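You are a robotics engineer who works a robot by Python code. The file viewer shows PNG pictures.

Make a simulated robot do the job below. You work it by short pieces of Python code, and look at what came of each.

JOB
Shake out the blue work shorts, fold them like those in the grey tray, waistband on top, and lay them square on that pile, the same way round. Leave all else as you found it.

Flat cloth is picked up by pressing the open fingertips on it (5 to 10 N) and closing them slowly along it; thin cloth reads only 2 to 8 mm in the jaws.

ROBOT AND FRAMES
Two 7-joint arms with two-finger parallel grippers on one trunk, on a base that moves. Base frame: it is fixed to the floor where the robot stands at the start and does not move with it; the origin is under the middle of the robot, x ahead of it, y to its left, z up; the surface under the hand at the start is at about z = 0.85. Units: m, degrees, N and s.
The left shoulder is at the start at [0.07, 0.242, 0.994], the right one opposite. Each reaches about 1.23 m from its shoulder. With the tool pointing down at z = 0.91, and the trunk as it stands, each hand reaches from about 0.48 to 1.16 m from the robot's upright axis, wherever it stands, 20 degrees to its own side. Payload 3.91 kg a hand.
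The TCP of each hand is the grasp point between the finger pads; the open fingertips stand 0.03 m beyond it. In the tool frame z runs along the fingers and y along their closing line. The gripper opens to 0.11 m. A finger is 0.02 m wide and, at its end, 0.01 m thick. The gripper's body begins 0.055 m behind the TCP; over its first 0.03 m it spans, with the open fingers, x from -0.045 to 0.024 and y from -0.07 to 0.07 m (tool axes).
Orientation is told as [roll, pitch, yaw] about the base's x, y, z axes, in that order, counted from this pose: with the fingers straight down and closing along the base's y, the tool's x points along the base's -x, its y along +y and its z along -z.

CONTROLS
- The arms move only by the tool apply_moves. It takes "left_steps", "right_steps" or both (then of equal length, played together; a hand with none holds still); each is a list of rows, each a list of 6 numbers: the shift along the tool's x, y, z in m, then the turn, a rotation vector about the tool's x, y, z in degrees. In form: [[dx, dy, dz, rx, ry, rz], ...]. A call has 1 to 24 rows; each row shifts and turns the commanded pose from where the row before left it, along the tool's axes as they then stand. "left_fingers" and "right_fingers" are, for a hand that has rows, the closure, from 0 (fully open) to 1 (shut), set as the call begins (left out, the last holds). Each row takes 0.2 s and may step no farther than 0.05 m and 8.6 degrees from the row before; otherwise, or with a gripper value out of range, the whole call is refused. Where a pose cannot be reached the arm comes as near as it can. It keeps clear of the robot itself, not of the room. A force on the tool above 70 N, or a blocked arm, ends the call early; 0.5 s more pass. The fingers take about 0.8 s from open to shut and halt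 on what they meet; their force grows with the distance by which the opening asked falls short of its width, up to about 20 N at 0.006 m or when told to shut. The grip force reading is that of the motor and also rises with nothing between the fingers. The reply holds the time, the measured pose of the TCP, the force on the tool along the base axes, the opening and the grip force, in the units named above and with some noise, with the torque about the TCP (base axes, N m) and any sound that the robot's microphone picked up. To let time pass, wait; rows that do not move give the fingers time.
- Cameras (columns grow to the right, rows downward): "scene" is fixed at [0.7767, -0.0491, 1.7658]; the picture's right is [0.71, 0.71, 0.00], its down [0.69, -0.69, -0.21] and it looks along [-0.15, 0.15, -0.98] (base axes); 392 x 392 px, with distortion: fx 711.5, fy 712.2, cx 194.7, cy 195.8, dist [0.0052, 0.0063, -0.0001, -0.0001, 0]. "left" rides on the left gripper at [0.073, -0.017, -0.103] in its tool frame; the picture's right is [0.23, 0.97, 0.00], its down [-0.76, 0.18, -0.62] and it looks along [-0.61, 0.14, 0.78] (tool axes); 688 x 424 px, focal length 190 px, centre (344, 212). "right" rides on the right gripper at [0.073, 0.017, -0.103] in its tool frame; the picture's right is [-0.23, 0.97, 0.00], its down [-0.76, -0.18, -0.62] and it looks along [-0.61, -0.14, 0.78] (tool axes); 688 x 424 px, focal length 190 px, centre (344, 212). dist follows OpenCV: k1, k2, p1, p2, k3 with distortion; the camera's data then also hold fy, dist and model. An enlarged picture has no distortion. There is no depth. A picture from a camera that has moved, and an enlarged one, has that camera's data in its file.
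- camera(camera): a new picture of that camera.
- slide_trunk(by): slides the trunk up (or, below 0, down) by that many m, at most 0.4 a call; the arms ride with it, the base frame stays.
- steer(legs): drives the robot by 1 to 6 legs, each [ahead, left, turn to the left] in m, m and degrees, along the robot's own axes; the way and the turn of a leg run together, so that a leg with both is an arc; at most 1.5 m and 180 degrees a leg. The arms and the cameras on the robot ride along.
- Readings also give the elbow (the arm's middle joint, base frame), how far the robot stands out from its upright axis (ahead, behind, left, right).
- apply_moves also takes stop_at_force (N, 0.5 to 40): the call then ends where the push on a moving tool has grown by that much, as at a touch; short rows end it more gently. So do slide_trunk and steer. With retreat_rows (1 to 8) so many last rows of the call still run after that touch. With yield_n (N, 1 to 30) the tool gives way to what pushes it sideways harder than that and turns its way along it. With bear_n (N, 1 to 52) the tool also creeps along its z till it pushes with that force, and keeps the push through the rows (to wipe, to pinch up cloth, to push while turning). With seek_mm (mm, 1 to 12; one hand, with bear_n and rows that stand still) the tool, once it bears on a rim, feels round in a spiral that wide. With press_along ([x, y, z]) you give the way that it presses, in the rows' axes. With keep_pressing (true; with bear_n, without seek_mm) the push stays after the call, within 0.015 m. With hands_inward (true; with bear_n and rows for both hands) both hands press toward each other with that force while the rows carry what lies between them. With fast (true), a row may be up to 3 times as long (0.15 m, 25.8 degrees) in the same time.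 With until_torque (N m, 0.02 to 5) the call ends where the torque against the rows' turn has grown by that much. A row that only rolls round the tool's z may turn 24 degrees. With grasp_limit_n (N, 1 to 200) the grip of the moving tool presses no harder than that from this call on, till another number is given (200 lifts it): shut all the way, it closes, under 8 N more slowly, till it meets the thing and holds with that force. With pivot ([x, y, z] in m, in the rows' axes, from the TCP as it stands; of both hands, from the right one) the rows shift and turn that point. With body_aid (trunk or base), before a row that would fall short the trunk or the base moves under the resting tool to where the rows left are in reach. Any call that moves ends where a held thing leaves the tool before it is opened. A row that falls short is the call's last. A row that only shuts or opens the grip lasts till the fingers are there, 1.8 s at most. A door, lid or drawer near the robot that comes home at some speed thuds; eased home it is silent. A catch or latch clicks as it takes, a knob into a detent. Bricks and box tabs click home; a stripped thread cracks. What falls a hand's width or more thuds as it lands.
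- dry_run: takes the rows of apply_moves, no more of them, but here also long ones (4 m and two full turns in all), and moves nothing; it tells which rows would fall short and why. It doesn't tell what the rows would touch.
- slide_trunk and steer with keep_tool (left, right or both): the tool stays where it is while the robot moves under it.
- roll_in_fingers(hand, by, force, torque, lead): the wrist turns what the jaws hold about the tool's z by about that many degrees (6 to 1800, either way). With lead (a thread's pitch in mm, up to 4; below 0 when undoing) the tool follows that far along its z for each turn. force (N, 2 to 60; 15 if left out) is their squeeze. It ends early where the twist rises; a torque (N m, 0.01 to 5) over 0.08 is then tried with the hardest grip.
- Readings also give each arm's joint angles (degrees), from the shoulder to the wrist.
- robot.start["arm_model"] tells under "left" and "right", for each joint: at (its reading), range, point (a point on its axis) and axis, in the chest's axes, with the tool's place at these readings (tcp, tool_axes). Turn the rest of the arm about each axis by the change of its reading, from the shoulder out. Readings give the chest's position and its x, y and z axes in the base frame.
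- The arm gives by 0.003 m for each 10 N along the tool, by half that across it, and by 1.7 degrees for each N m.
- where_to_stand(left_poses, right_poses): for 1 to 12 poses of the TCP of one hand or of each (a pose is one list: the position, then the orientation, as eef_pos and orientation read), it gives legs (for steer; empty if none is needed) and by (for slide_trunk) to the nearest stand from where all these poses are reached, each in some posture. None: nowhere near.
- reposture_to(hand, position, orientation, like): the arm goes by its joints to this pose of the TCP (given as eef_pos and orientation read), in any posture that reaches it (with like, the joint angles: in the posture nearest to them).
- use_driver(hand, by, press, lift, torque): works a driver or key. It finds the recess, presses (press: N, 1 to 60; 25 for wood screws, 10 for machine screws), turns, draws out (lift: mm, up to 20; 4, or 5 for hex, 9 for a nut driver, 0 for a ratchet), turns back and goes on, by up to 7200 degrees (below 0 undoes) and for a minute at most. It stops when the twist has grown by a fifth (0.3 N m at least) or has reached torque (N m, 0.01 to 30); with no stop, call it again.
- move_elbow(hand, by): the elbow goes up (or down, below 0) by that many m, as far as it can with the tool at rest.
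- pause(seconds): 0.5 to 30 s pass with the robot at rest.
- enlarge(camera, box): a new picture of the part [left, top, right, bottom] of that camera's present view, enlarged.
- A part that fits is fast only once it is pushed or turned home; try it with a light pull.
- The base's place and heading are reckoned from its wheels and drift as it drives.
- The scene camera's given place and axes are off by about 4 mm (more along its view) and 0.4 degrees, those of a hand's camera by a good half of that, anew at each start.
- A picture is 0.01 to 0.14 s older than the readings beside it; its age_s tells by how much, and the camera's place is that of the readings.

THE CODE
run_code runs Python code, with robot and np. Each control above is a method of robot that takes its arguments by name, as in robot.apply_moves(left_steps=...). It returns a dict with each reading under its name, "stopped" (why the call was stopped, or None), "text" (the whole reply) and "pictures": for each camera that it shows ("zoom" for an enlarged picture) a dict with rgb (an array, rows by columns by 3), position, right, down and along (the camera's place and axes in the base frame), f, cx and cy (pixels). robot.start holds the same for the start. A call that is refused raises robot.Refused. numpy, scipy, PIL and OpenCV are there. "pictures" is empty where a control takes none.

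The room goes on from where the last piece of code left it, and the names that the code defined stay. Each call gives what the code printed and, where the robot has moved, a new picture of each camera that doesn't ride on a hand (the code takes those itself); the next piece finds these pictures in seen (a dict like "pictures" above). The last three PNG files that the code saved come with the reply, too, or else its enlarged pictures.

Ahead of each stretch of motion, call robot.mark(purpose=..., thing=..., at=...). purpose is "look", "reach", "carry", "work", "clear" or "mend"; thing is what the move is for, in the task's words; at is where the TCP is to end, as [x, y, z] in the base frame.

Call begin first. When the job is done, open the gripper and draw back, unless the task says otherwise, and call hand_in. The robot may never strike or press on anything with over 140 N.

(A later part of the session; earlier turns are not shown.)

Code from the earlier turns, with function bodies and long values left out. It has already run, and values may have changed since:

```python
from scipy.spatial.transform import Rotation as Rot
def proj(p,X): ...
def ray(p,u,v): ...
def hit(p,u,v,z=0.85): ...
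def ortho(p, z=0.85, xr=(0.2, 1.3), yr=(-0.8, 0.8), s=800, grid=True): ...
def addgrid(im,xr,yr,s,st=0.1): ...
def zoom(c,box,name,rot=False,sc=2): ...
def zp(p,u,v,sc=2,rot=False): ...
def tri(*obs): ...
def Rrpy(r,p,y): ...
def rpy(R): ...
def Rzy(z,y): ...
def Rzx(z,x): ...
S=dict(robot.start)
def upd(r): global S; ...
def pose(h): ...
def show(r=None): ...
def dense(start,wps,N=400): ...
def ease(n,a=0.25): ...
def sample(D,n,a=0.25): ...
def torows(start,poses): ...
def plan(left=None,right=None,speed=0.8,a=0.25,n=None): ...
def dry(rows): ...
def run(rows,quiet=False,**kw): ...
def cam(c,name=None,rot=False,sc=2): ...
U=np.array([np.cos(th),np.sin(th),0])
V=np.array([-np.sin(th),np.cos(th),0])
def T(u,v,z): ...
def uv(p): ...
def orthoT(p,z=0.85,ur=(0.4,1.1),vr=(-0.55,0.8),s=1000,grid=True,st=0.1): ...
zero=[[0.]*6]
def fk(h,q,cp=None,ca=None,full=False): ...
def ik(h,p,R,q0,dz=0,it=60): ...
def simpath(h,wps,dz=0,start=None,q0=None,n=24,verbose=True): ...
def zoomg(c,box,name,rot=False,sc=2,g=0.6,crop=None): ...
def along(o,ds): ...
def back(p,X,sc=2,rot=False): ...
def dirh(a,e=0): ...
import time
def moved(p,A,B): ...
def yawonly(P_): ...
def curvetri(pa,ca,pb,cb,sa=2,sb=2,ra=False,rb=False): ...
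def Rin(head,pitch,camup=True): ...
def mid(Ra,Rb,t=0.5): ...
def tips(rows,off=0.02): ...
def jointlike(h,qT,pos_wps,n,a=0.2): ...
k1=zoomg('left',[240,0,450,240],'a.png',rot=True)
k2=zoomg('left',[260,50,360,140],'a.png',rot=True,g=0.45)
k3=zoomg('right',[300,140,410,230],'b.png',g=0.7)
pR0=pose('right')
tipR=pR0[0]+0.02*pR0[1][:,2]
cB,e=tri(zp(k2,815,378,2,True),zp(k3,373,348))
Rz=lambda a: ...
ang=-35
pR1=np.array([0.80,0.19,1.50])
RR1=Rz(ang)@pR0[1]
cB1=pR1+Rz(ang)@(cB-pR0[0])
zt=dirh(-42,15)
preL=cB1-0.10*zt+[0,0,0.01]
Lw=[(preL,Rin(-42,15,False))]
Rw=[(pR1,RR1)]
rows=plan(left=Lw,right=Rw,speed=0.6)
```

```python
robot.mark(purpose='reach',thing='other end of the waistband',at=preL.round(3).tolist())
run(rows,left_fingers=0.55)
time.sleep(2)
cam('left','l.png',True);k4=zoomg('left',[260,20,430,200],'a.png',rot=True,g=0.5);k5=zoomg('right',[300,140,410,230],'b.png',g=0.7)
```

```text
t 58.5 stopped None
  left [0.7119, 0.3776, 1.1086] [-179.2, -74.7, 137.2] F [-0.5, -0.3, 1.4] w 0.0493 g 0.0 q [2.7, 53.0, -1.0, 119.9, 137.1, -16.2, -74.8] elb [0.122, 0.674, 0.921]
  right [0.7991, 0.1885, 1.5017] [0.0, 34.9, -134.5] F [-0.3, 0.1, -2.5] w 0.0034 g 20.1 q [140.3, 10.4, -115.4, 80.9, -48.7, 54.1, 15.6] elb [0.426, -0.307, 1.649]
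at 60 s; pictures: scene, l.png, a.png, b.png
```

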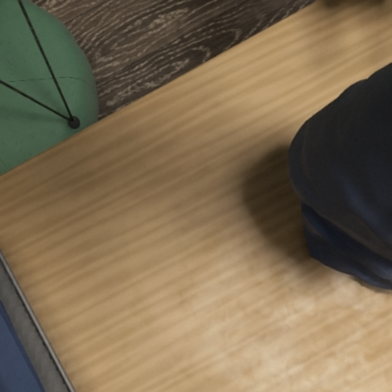

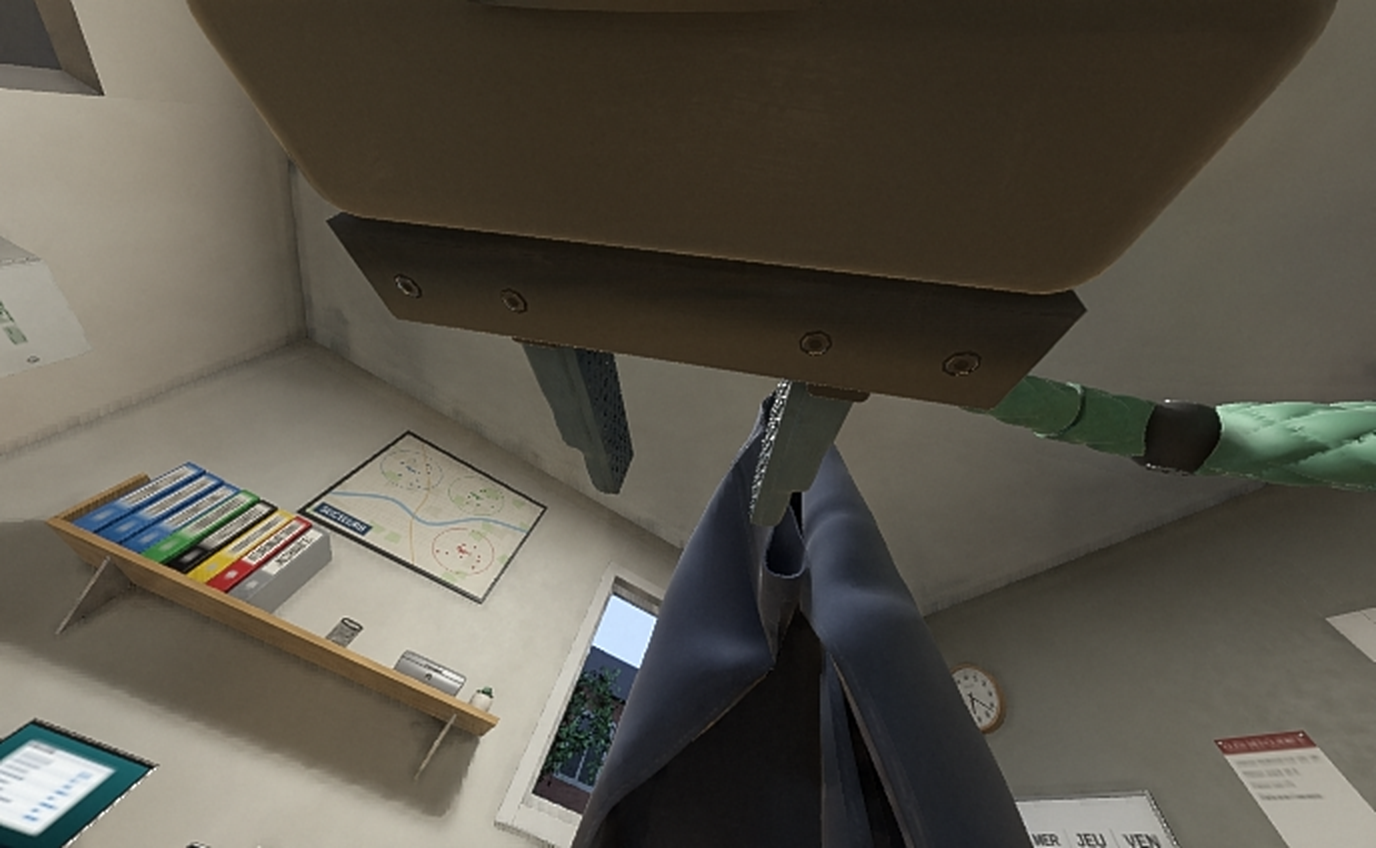

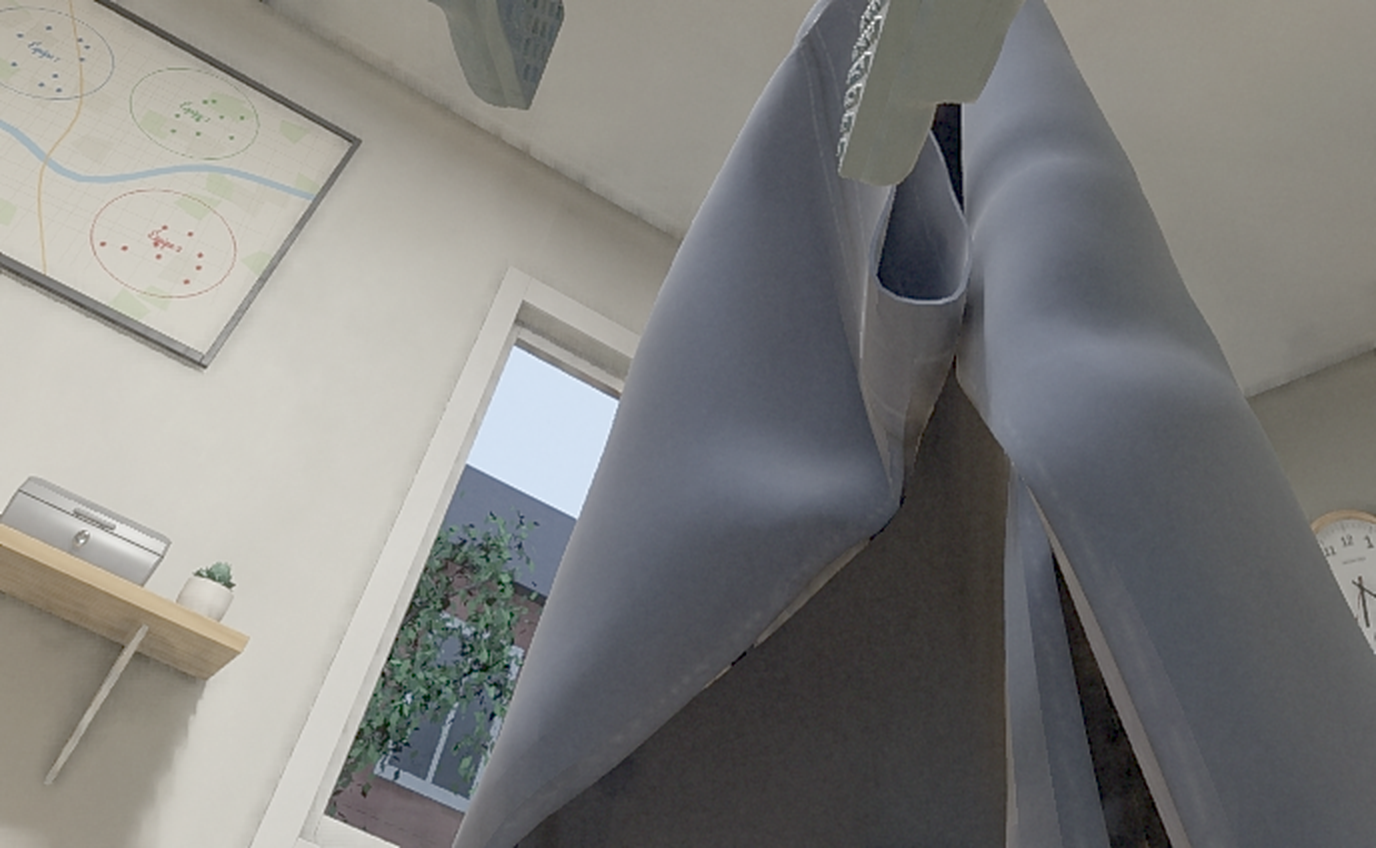

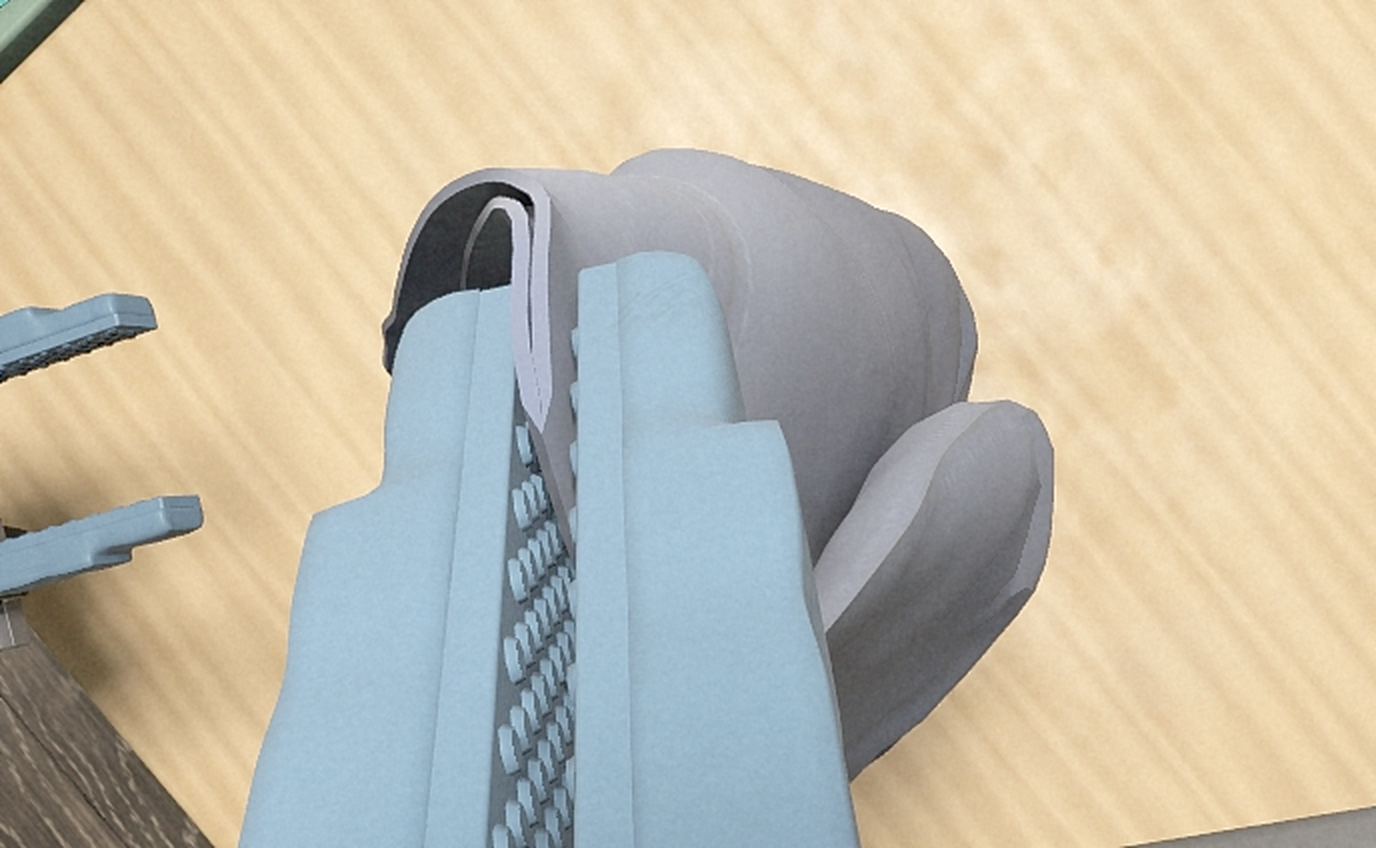

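```python
k2m=moved(k2,pR0,pose('right'))
print(tri(zp(k4,884,294,2,True),zp(k5,385,330)))
print(tri(zp(k4,884,294,2,True),zp(k2m,815,378,2,True)))
print('seam end',tri(zp(k4,885,425,2,True),zp(k2m,590,440,2,True)))
print('kink',tri(zp(k4,900,505,2,True),zp(k2m,510,520,2,True)))
print('other fold',tri(zp(k4,958,372,2,True),zp(k2m,710,428,2,True)),tri(zp(k4,1030,480,2,True),zp(k2m,850,630,2,True)))
cB=tri(zp(k4,884,294,2,True),zp(k5,385,330))[0]
o=zp(k4,966,270,2,True);d=ray(*o);s=((cB-k4['position'])@dirh(-42))/(d@dirh(-42));print('loop right',k4['position']+s*d)
o=zp(k4,925,302,2,True);d=ray(*o);s=((cB-k4['position'])@dirh(-42))/(d@dirh(-42));print('loop bottom',k4['position']+s*d)
```

```text
(array([0.776 , 0.2897, 1.1416]), array([0.0236, 0.0236]))
(array([0.7594, 0.2733, 1.1376]), array([0.0001, 0.0001]))
seam end (array([0.7813, 0.2434, 1.1259]), array([0.0008, 0.0008]))
kink (array([0.7866, 0.2297, 1.1142]), array([0.0012, 0.0012]))
other fold (array([0.7598, 0.2445, 1.1339]), array([0.0008, 0.0008])) (array([0.7383, 0.2523, 1.1073]), array([0.0034, 0.0034]))
loop right [0.74768991 0.25825846 1.15003324]
loop bottom [0.75403985 0.26531079 1.1388793 ]
at 60 s; pictures: none, as the robot has not moved
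```

```python
cB=np.array([0.7594,0.2733,1.1376])
RgL=Rin(-50,5,False);zt=RgL[:,2];lat=dirh(40)
ent=cB+[0,0,0.0145]+0.002*lat+0.003*dirh(-50)
preL=ent-0.045*zt
simpath('left',[(preL,RgL)])
robot.mark(purpose='reach',thing='other end of the waistband',at=preL.round(3).tolist())
run(plan(left=[(preL,RgL)],speed=0.5),left_fingers=0.78)
k6=zoomg('left',[280,90,410,200],'a.png',rot=True,g=0.5);k7=zoomg('right',[300,140,410,230],'b.png',g=0.7)
```

```text
left err 0.0000 worst 0.0000 [ 20.  58. -17. 119. 113. -20. -44.] elb [0.2  0.7  0.98] wr [0.61 0.45 1.13]
t 61.7 stopped None
  left [0.7346, 0.3065, 1.1479] [-178.0, -85.3, 128.0] F [-0.2, -0.2, 0.9] w 0.0244 g 0.1 q [27.1, 67.2, -28.3, 120.6, 133.4, -11.8, -59.6] elb [0.202, 0.734, 1.058]
  right [0.7997, 0.1892, 1.5014] [0.0, 34.9, -134.5] F [-0.1, 0.2, -2.2] w 0.0034 g 20.4 q [140.3, 10.4, -115.3, 80.8, -48.6, 54.2, 15.5] elb [0.426, -0.307, 1.648]
at 63 s; pictures: scene, a.png, b.png
```

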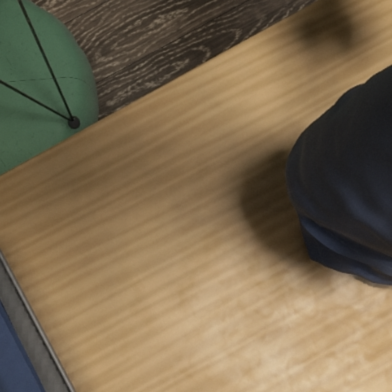

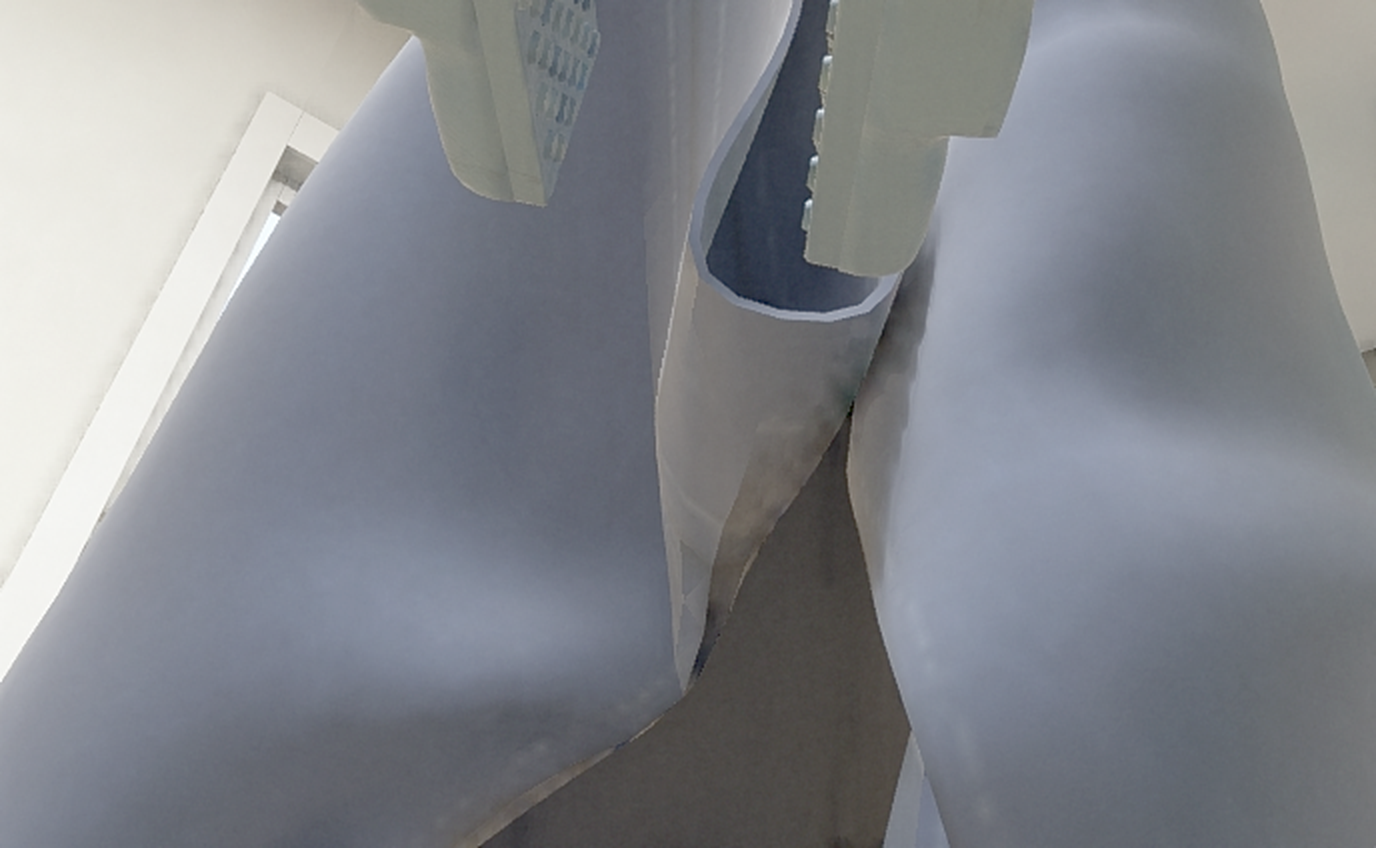

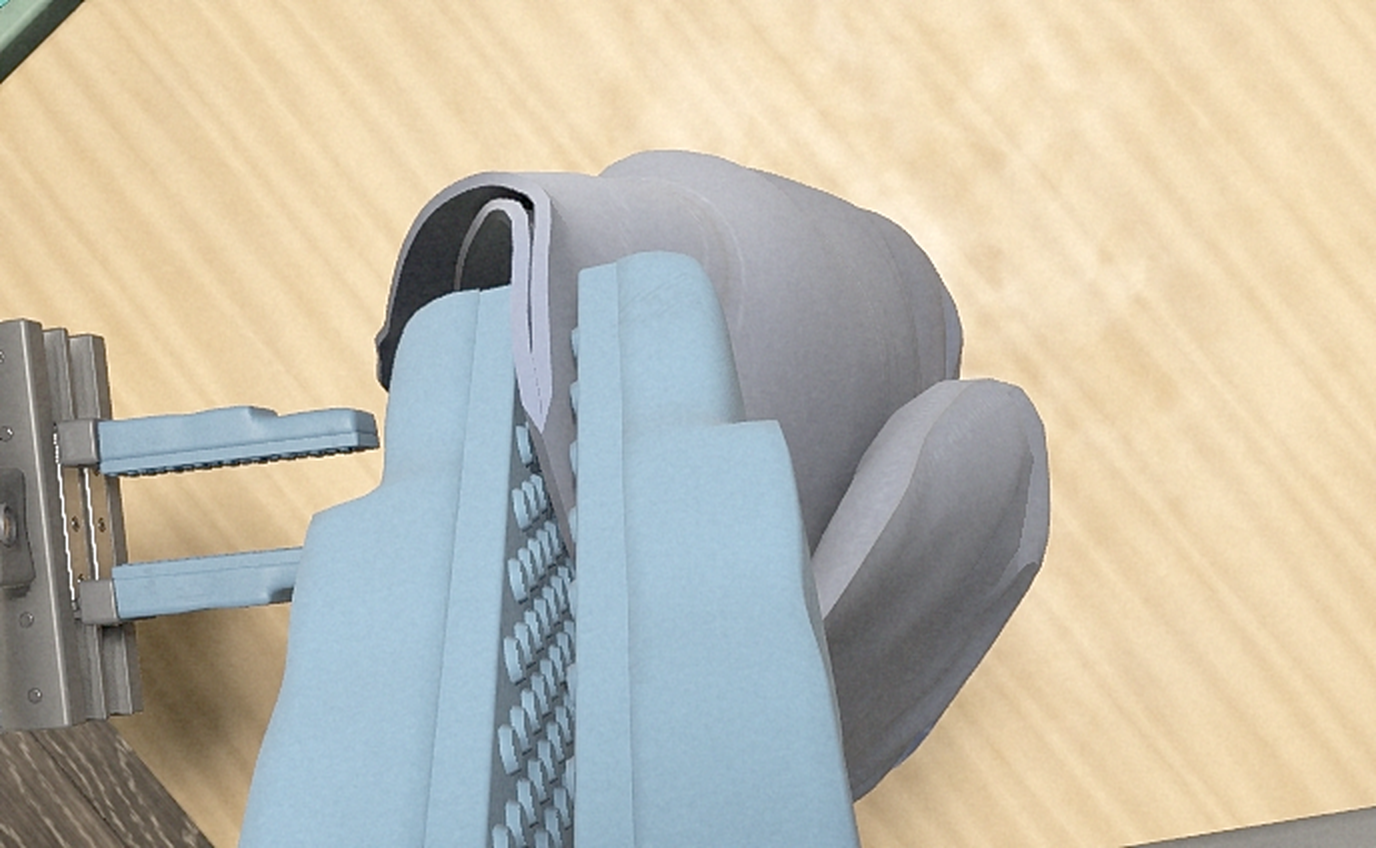

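```python
pl,Rl=pose('left')
def tl(X): return (Rl.T@(np.array(X)-pl)).round(4)
for nm,a,b in [('LL',(882,290),(708,278)),('bottom',(922,302),(800,316)),('LR',(955,297),(872,303)),('right',(966,283),(893,280)),('kink',(900,503),(686,692)),('fold',(957,372),(848,470)),('fold2',(1012,457),(910,725)),('left',(872,255),(692,220))]:
    X,e=tri(zp(k4,*a,2,True),zp(k6,*b,2,True));print(nm,X,e,tl(X))
for y in(-.0122,.0122):
    for x in(-.01,.01): print(x,y,back(k6,pl+Rl@[x,y,0.03],2,True))
k8=zoomg('left',[300,130,350,170],'a.png',rot=True,g=0.6)
```

```text
LL [0.7723 0.2583 1.1519] [0.0002 0.0002] [ 0.001  -0.0021  0.0613]
bottom [0.7658 0.2494 1.1515] [0.001 0.001] [ 0.0017 -0.0128  0.0639]
LR [0.7618 0.2413 1.157 ] [0.0007 0.0007] [-0.0035 -0.0211  0.0679]
right [0.7552 0.2462 1.1561] [0.0006 0.0006] [-0.0032 -0.023   0.0599]
kink [0.785  0.2323 1.1149] [0.0004 0.0004] [ 0.0402 -0.009   0.0862]
fold [0.7594 0.244  1.1345] [0.0009 0.0009] [ 0.0186 -0.0211  0.0625]
fold2 [0.7362 0.2601 1.1033] [0.001 0.001] [ 0.0475 -0.0285  0.0328]
left [0.7664 0.2695 1.1522] [0.0008 0.0008] [-0.0003  0.0006  0.049 ]
-0.01 -0.0122 [826.  75.]
0.01 -0.0122 [790. 246.]
-0.01 0.0122 [603.  31.]
0.01 0.0122 [549. 194.]
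at 64 s; pictures: a.png
```

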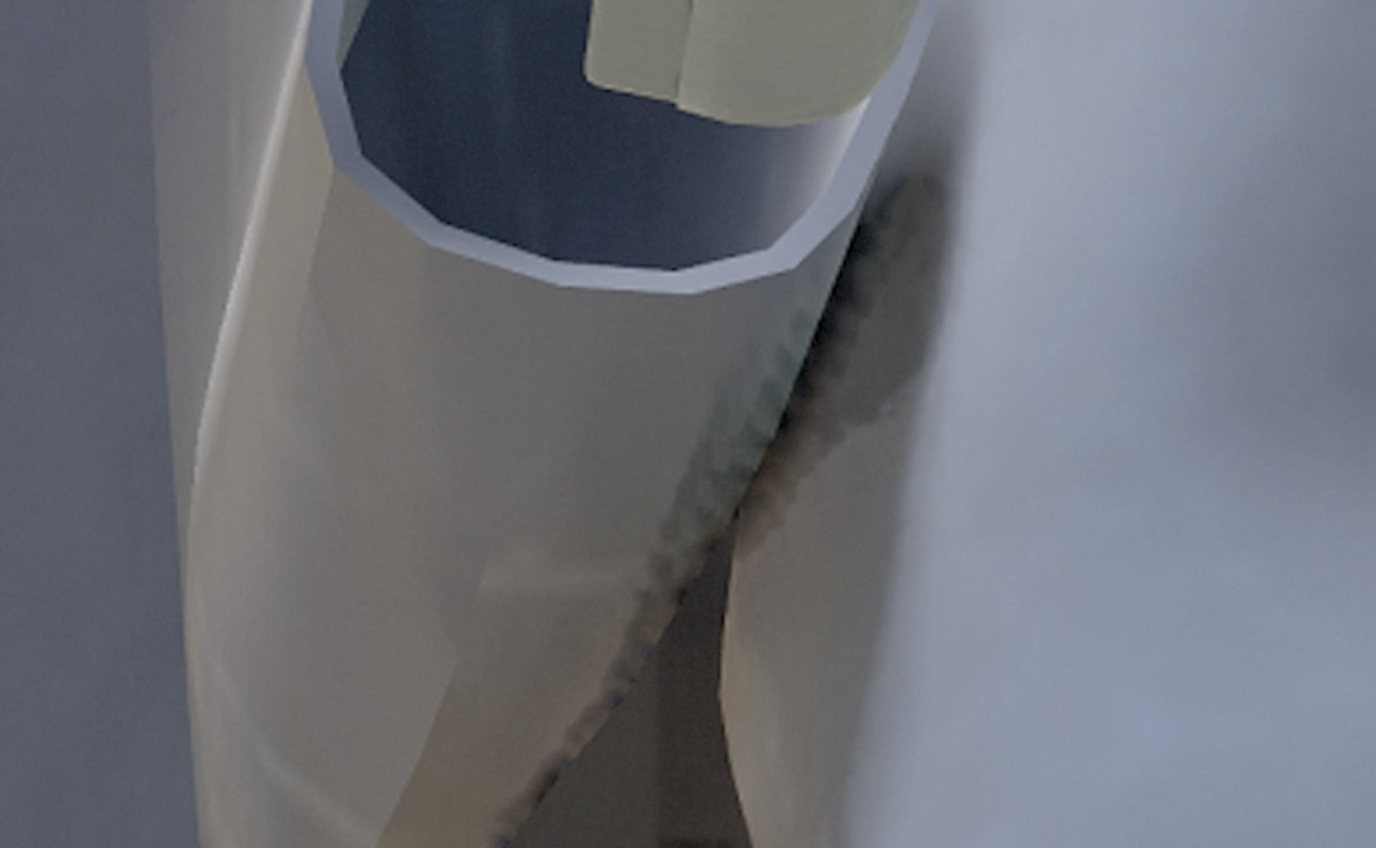

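```python
w1=pl+Rl@[-0.003,0.0055,0.008];w2=pl+Rl@[-0.001,0.0055,0.035]
robot.mark(purpose='reach',thing='other end of the waistband',at=w2.round(3).tolist())
run(plan(left=[(w1,Rl),(w2,Rl)],n=6),quiet=True)
k9=zoomg('left',[280,100,410,210],'a.png',rot=True,g=0.5)
```

```text
at 66 s; pictures: scene, a.png
```

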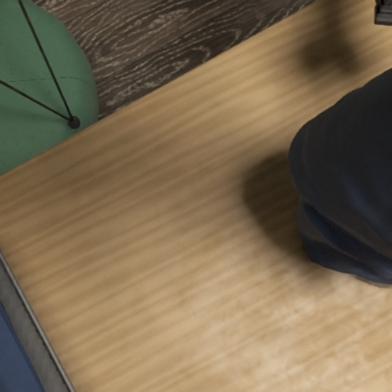

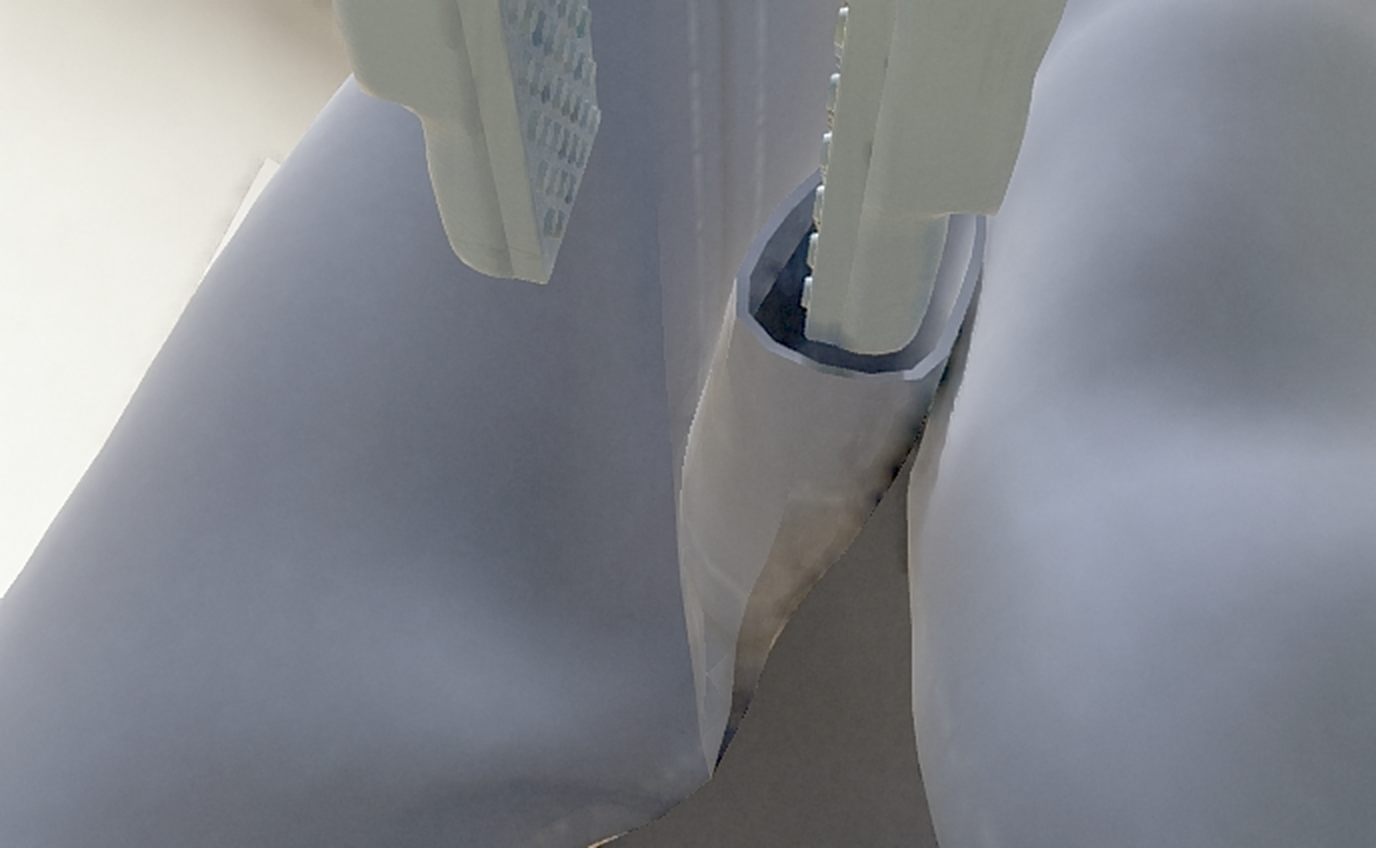

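```python
print('kink exp',back(k9,[0.785,0.2323,1.1149],2,True),'fold exp',back(k9,[0.7594,0.244,1.1345],2,True),'cB exp',back(k9,cB,2,True))
pl,Rl=pose('left')
for nm,a,b,c in [('LL',(882,290),(708,278),(752,335)),('bottom',(922,302),(800,316),(850,374)),('kink',(900,503),(686,692),(712,775)),('seamend',(890,412),(720,522),(745,595))]:
    X,e=tri(zp(k4,*a,2,True),zp(k6,*b,2,True),zp(k9,*c,2,True));print(nm,X,e,tl(X))
k10=zoomg('right',[300,140,410,230],'b.png',g=0.7)
cam('left','l.png',True);show()
```

```text
kink exp [743. 720.] fold exp [930. 439.] cB exp [745. 230.]
LL [0.7614 0.2693 1.1385] [0.0029 0.0043 0.0068] [ 0.0134 -0.0091  0.0095]
bottom [0.752  0.2661 1.1346] [0.003  0.0045 0.0066] [ 0.017  -0.0183  0.0056]
kink [0.7768 0.2427 1.1088] [0.0002 0.0028 0.0028] [ 0.0455 -0.0143  0.0373]
seamend [0.7726 0.2495 1.1233] [0.0023 0.0039 0.0045] [ 0.0304 -0.0132  0.0306]
t 65.8 stopped None
  left [0.7616, 0.2833, 1.151] [-177.3, -85.3, 127.3] F [-0.4, -0.5, 0.9] w 0.0244 g 0.0 q [35.8, 65.3, -36.8, 118.5, 128.8, -10.1, -54.9] elb [0.238, 0.725, 1.062]
  right [0.7999, 0.1888, 1.5012] [0.0, 34.9, -134.5] F [-0.1, 0.1, -1.9] w 0.0034 g 20.1 q [140.4, 10.4, -115.3, 80.8, -48.6, 54.2, 15.6] elb [0.425, -0.307, 1.648]
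at 67 s; pictures: b.png, l.png
```

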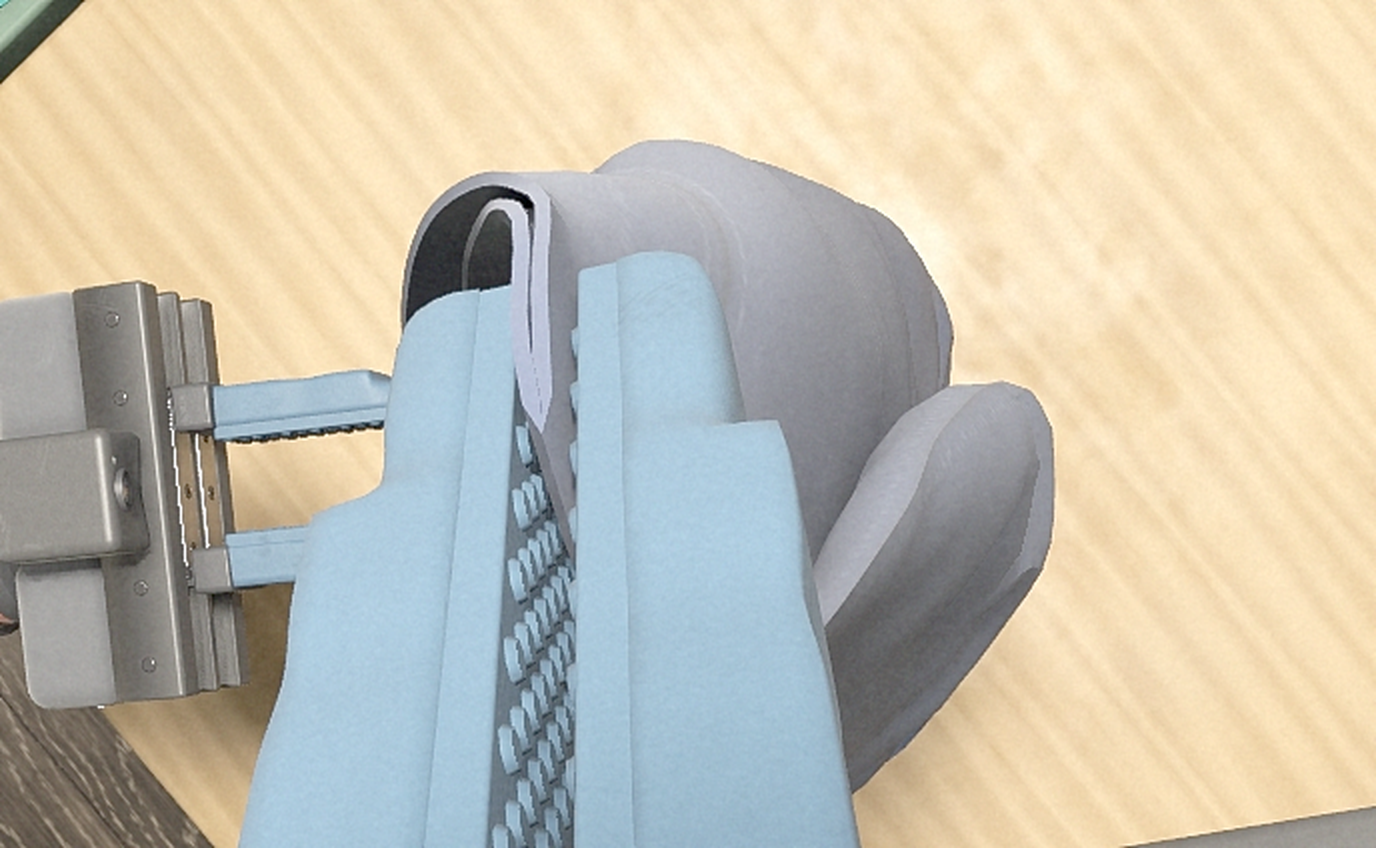

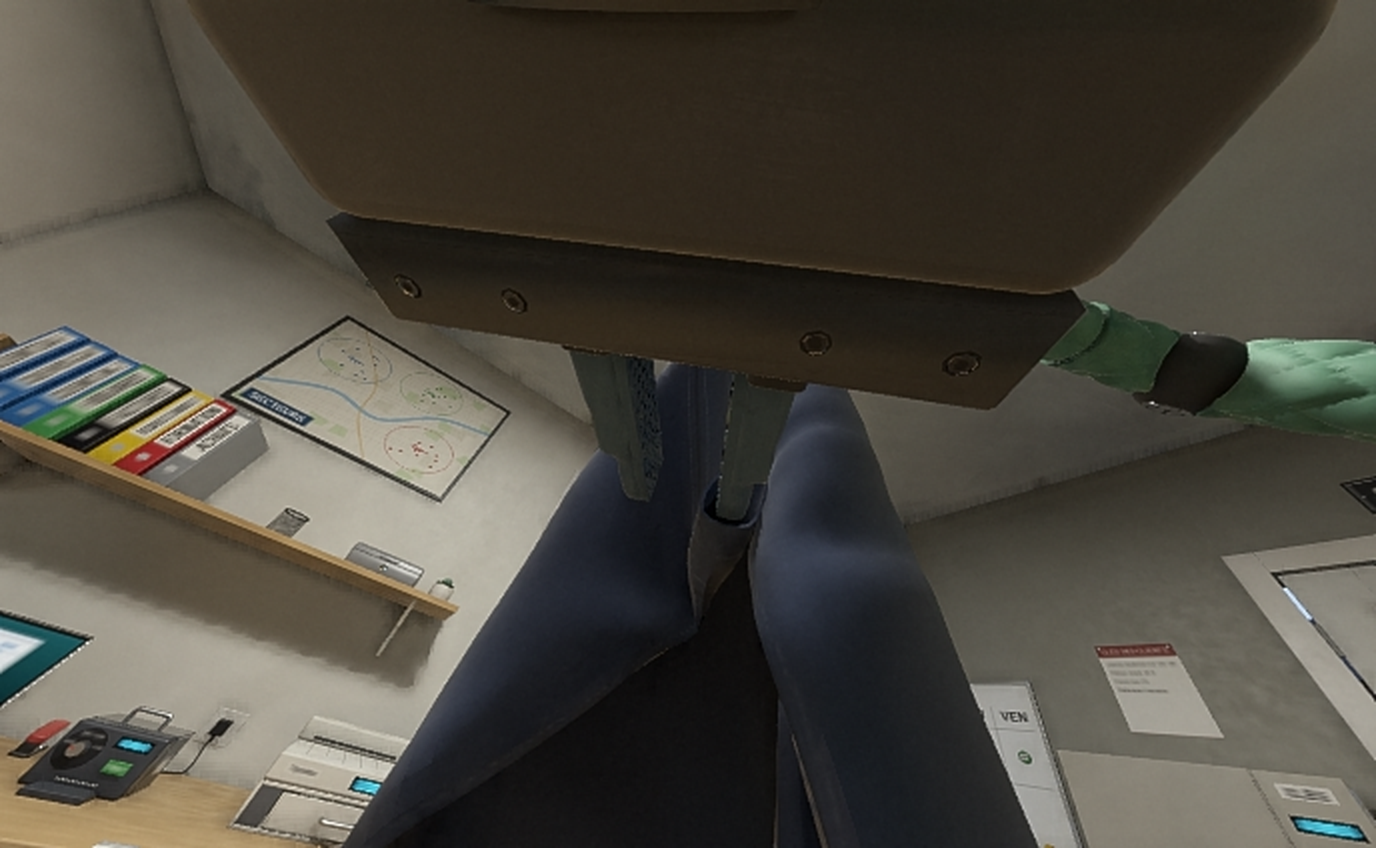

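```python
robot.mark(purpose='mend',thing='other end of the waistband',at=pl.round(3).tolist())
r=upd(robot.apply_moves(left_steps=[[-0.0006,-0.0007,0,0,0,6]]*3));show(r)
k9=zoomg('left',[280,100,410,210],'a.png',rot=True,g=0.5)
```

```text
t 68.6 stopped None
  left [0.7601, 0.2819, 1.1537] [105.3, -71.6, -154.5] F [-0.3, -0.3, 1.0] w 0.0244 g 0.0 q [34.2, 64.3, -34.3, 118.8, 122.2, -11.1, -66.7] elb [0.238, 0.721, 1.051]
  right [0.7998, 0.1889, 1.5013] [0.0, 34.9, -134.5] F [0.0, 0.2, -2.2] w 0.0034 g 20.0 q [140.4, 10.4, -115.3, 80.8, -48.6, 54.3, 15.5] elb [0.425, -0.307, 1.648]
at 69 s; pictures: scene, a.png
```

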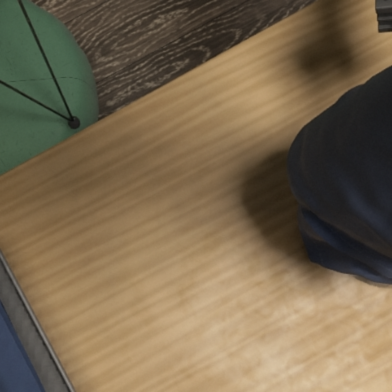

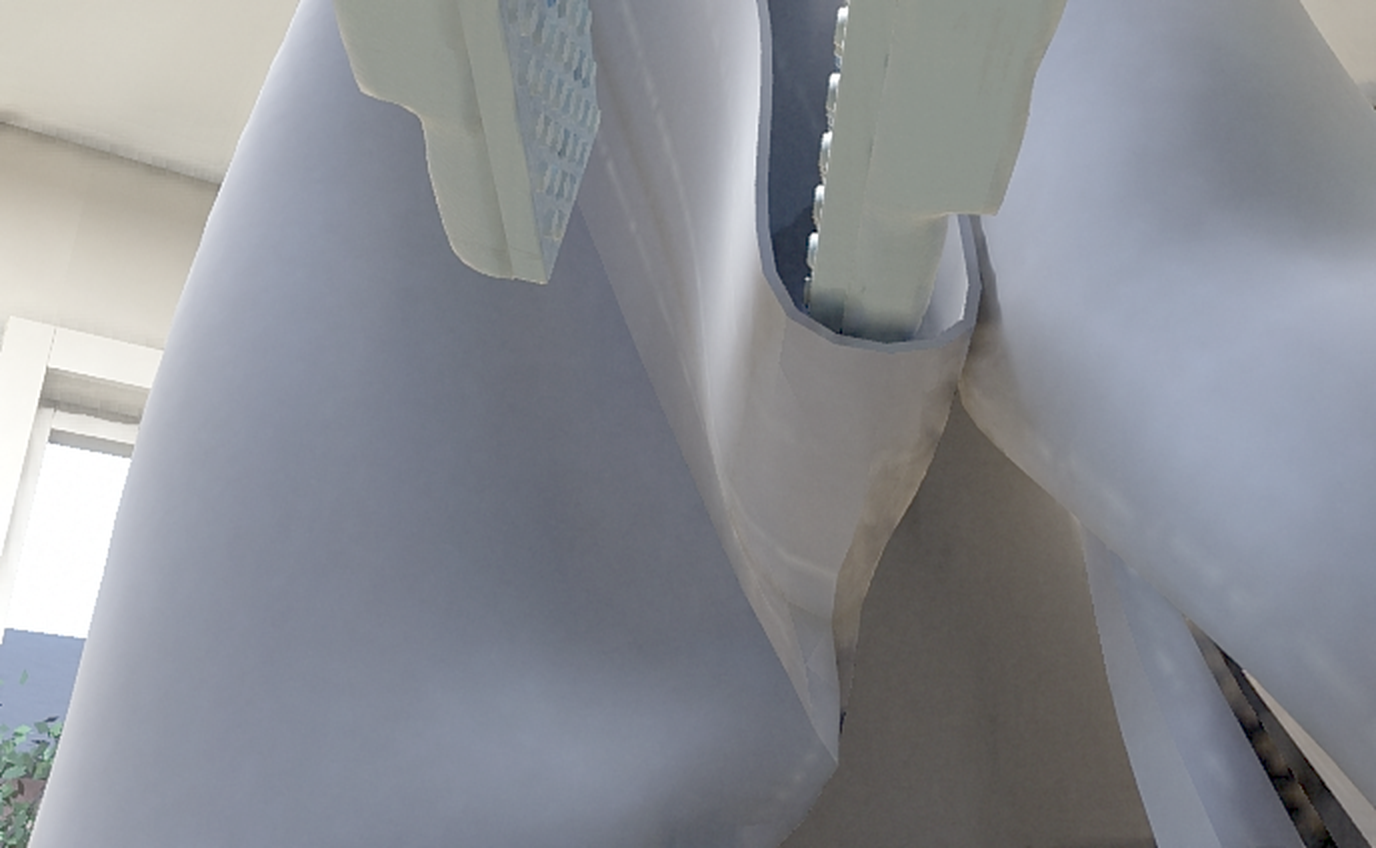

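```python
robot.mark(purpose='reach',thing='other end of the waistband',at=(pose('left')[0]+pose('left')[1]@[-0.004,0.001,0.01]).round(3).tolist())
r=upd(robot.apply_moves(left_steps=[[-0.002,0.0005,0.001,0,0,0],[-0.0015,0.0005,0.003,0,0,0],[-0.0005,0,0.004,0,0,0],[0,0,0.002,0,0,0]]));show(r)
k9=zoomg('left',[280,100,410,210],'a.png',rot=True,g=0.5)
```

```text
t 70.1 stopped None
  left [0.7661, 0.2741, 1.159] [105.3, -71.6, -154.5] F [-0.4, -0.2, 0.9] w 0.0244 g 0.0 q [37.3, 64.2, -37.3, 118.5, 120.5, -10.2, -64.3] elb [0.248, 0.72, 1.058]
  right [0.7999, 0.1889, 1.5012] [0.0, 34.9, -134.5] F [-0.1, 0.2, -2.0] w 0.0034 g 20.0 q [140.4, 10.4, -115.3, 80.8, -48.6, 54.3, 15.6] elb [0.425, -0.307, 1.648]
at 70 s; pictures: scene, a.png
```

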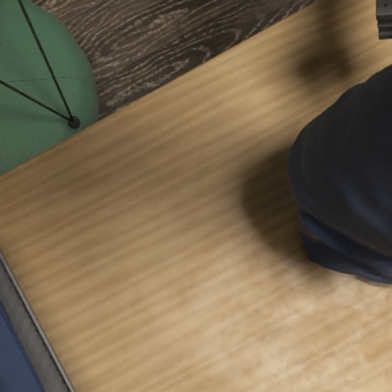

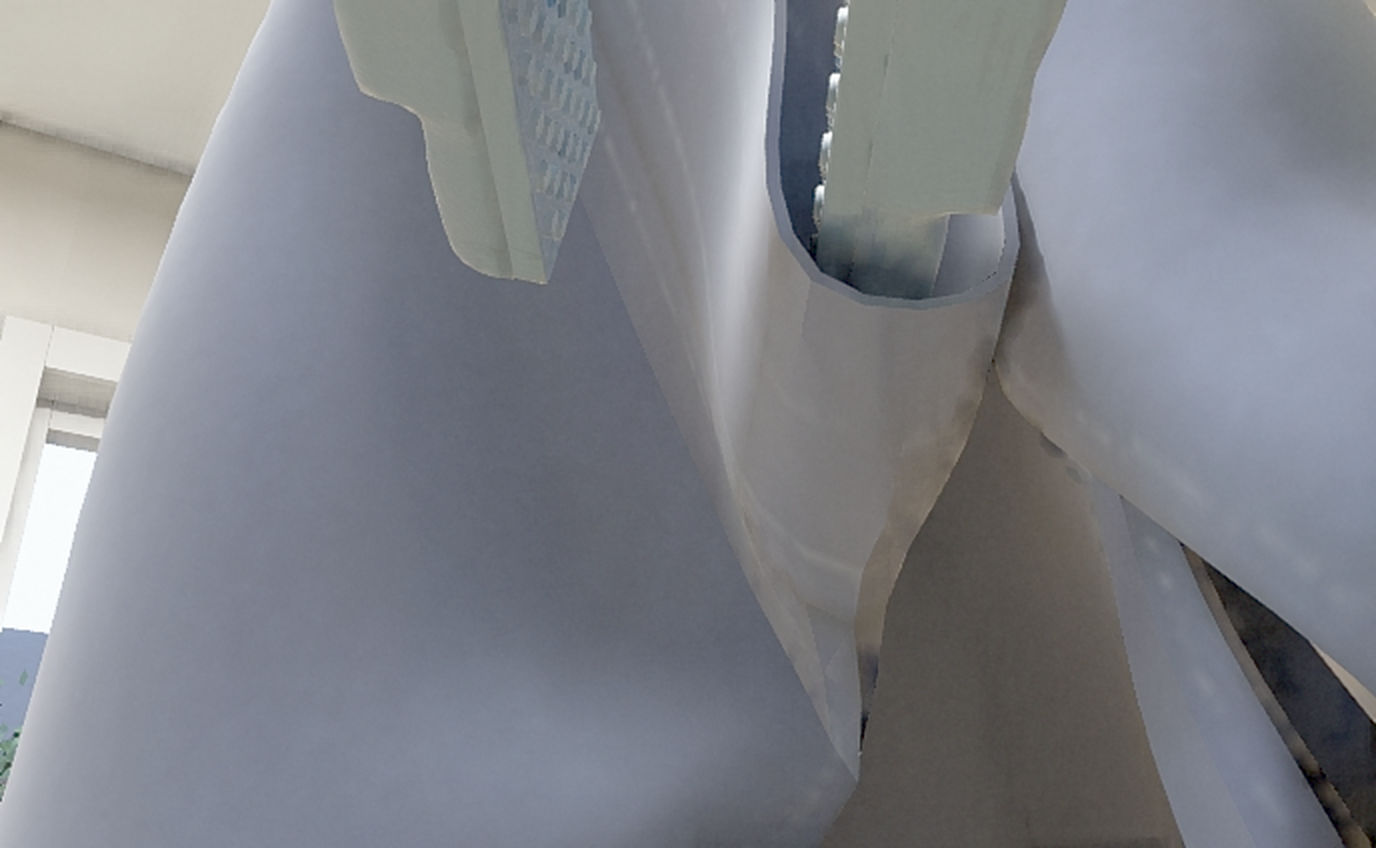

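```python
r=upd(robot.apply_moves(left_steps=zero,left_fingers=1.0));show(r)
k9=zoomg('left',[280,100,410,210],'a.png',rot=True,g=0.5)
```

```text
t 70.9 stopped None
  left [0.7657, 0.2746, 1.1588] [105.1, -71.4, -154.4] F [-0.2, -0.4, 1.0] w 0.0021 g 19.6 q [37.1, 64.2, -37.0, 118.5, 120.5, -10.4, -64.6] elb [0.248, 0.72, 1.057]
  right [0.7998, 0.1889, 1.5013] [0.0, 34.9, -134.5] F [-0.2, 0.1, -1.9] w 0.0034 g 19.4 q [140.4, 10.4, -115.3, 80.8, -48.6, 54.3, 15.6] elb [0.425, -0.307, 1.648]
at 71 s; pictures: scene, a.png
```

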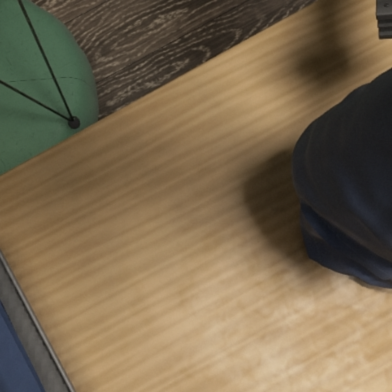

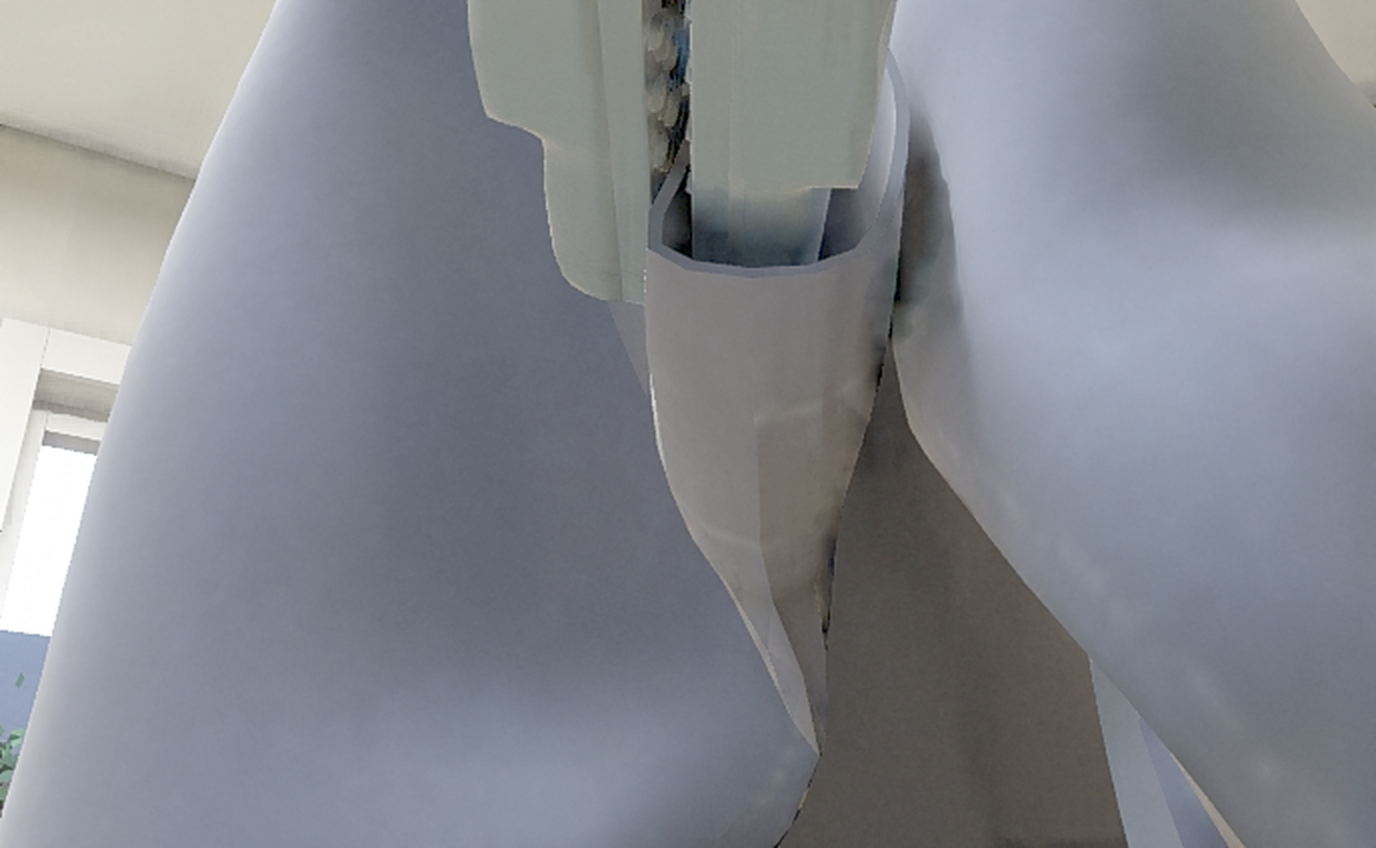

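```python
OFF=0.022
def pinch(h): p,R=pose(h);return p+OFF*R[:,2]
pLp,pRp=pinch('left'),pinch('right');print(pLp,pRp,np.linalg.norm(pLp-pRp))
HV=90-14.4
def rotU(a): return Rot.from_rotvec(U*np.radians(a)).as_matrix()
def rotV(a): return Rot.from_rotvec(V*np.radians(a)).as_matrix()   # +a: tips go back toward robot when pointing down
RRs=Rin(HV,-40);RLs=Rin(HV-180,-80,False)
RRs=rotV(-10)@RRs;RLs=rotV(-12)@RLs
print(RLs[:,2],RRs[:,2])
cV=0.42;W=0.322
eR=T(0.73,cV-W/2,1.47);eL=T(0.73,cV+W/2,1.47)
n=22;e=ease(n,0.22);psL=[];psR=[]
d0=(pLp-pRp);l0=np.linalg.norm(d0);d0/=l0
ax=np.cross(d0,V);an=np.arccos(d0@V);ax/=np.linalg.norm(ax)
for t in e:
    pr=pRp+(eR-pRp)*t;l=l0+(W-l0)*min(1,3*t)-0.012*np.sin(np.pi*t)
    pl_=pr+l*(Rot.from_rotvec(ax*an*t).apply(d0))
    Ra=mid(pose('right')[1],RRs,min(t,1));Rb=mid(pose('left')[1],RLs,min(t,1))
    psR.append((pr-OFF*Ra[:,2],Ra));psL.append((pl_-OFF*Rb[:,2],Rb))
def simposes(h,ps,q=None,dz=0,every=3):
    q=S[h+'_joint angles'] if q is None else q
    for i,(p,R) in enumerate(ps):
        q,e,pts=ik(h,p,R,q,dz)
        if i%every==0 or i==len(ps)-1 or e>0.002: print(h,i,uv(p).round(3),'%.4f'%e,q.round(0),'elb',pts[3].round(2),'wr',pts[5].round(2))
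    return q
simposes('left',psL);simposes('right',psR,every=10)
rows={'left_steps':torows(pose('left'),psL),'right_steps':torows(pose('right'),psR)}
print(np.linalg.norm(np.array(rows['left_steps'])[:,3:],axis=1).max(),np.linalg.norm(np.array(rows['left_steps'])[:,:3],axis=1).max());dry(rows)
```

```text
[0.77977621 0.2577917  1.16062799] [0.80862249 0.19787783 1.48325666] 0.32941013868735697
[ 0.15513581 -0.21911271 -0.96328734] [ 0.29861969  0.71421926 -0.63302222]
left 0 [0.674 0.458 1.16 ] 0.0000 [ 37.  63. -36. 117. 120. -12. -65.] elb [0.25 0.72 1.05] wr [0.65 0.42 1.15]
left 3 [0.676 0.486 1.176] 0.0000 [ 41.  66. -38. 114. 118. -21. -62.] elb [0.26 0.73 1.08] wr [0.66 0.45 1.18]
left 6 [0.681 0.531 1.217] 0.0000 [ 53.  67. -41. 109. 115. -40. -59.] elb [0.27 0.73 1.12] wr [0.69 0.5  1.27]
left 9 [0.69  0.565 1.27 ] 0.0000 [ 65.  64. -44. 102. 110. -60. -58.] elb [0.32 0.72 1.16] wr [0.72 0.52 1.36]
left 12 [0.699 0.588 1.331] 0.0000 [ 78.  60. -48.  94. 106. -80. -59.] elb [0.37 0.7  1.2 ] wr [0.75 0.51 1.46]
left 15 [0.711 0.596 1.4  ] 0.0000 [ 95.  55. -61.  85. 105. -94. -64.] elb [0.41 0.67 1.29] wr [0.79 0.49 1.56]
left 18 [0.722 0.59  1.467] 0.0001 [116.  50. -86.  76. 111. -99. -71.] elb [0.41 0.63 1.41] wr [0.81 0.45 1.65]
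left 21 [0.726 0.585 1.491] 0.0001 [ 126.   46. -100.   73.  116.  -98.  -75.] elb [0.4  0.61 1.47] wr [0.82 0.43 1.67]
right 0 [0.728 0.381 1.501] 0.0000 [ 139.   10. -114.   80.  -50.   55.   15.] elb [ 0.44 -0.3   1.64] wr [0.72 0.11 1.66]
right 10 [0.727 0.312 1.493] 0.0000 [ 131.   23. -104.   90.  -58.   51.    3.] elb [ 0.46 -0.42  1.58] wr [0.71 0.01 1.63]
right 20 [0.728 0.243 1.484] 0.0000 [123.  34. -95.  97. -58.  49. -17.] elb [ 0.47 -0.51  1.5 ] wr [ 0.71 -0.08  1.6 ]
right 21 [0.728 0.242 1.484] 0.0000 [123.  34. -95.  97. -58.  49. -17.] elb [ 0.47 -0.51  1.5 ] wr [ 0.71 -0.08  1.6 ]
5.002235631695735 0.02496592956011838
n 22 every row is in reach
at 74 s; pictures: scene
```

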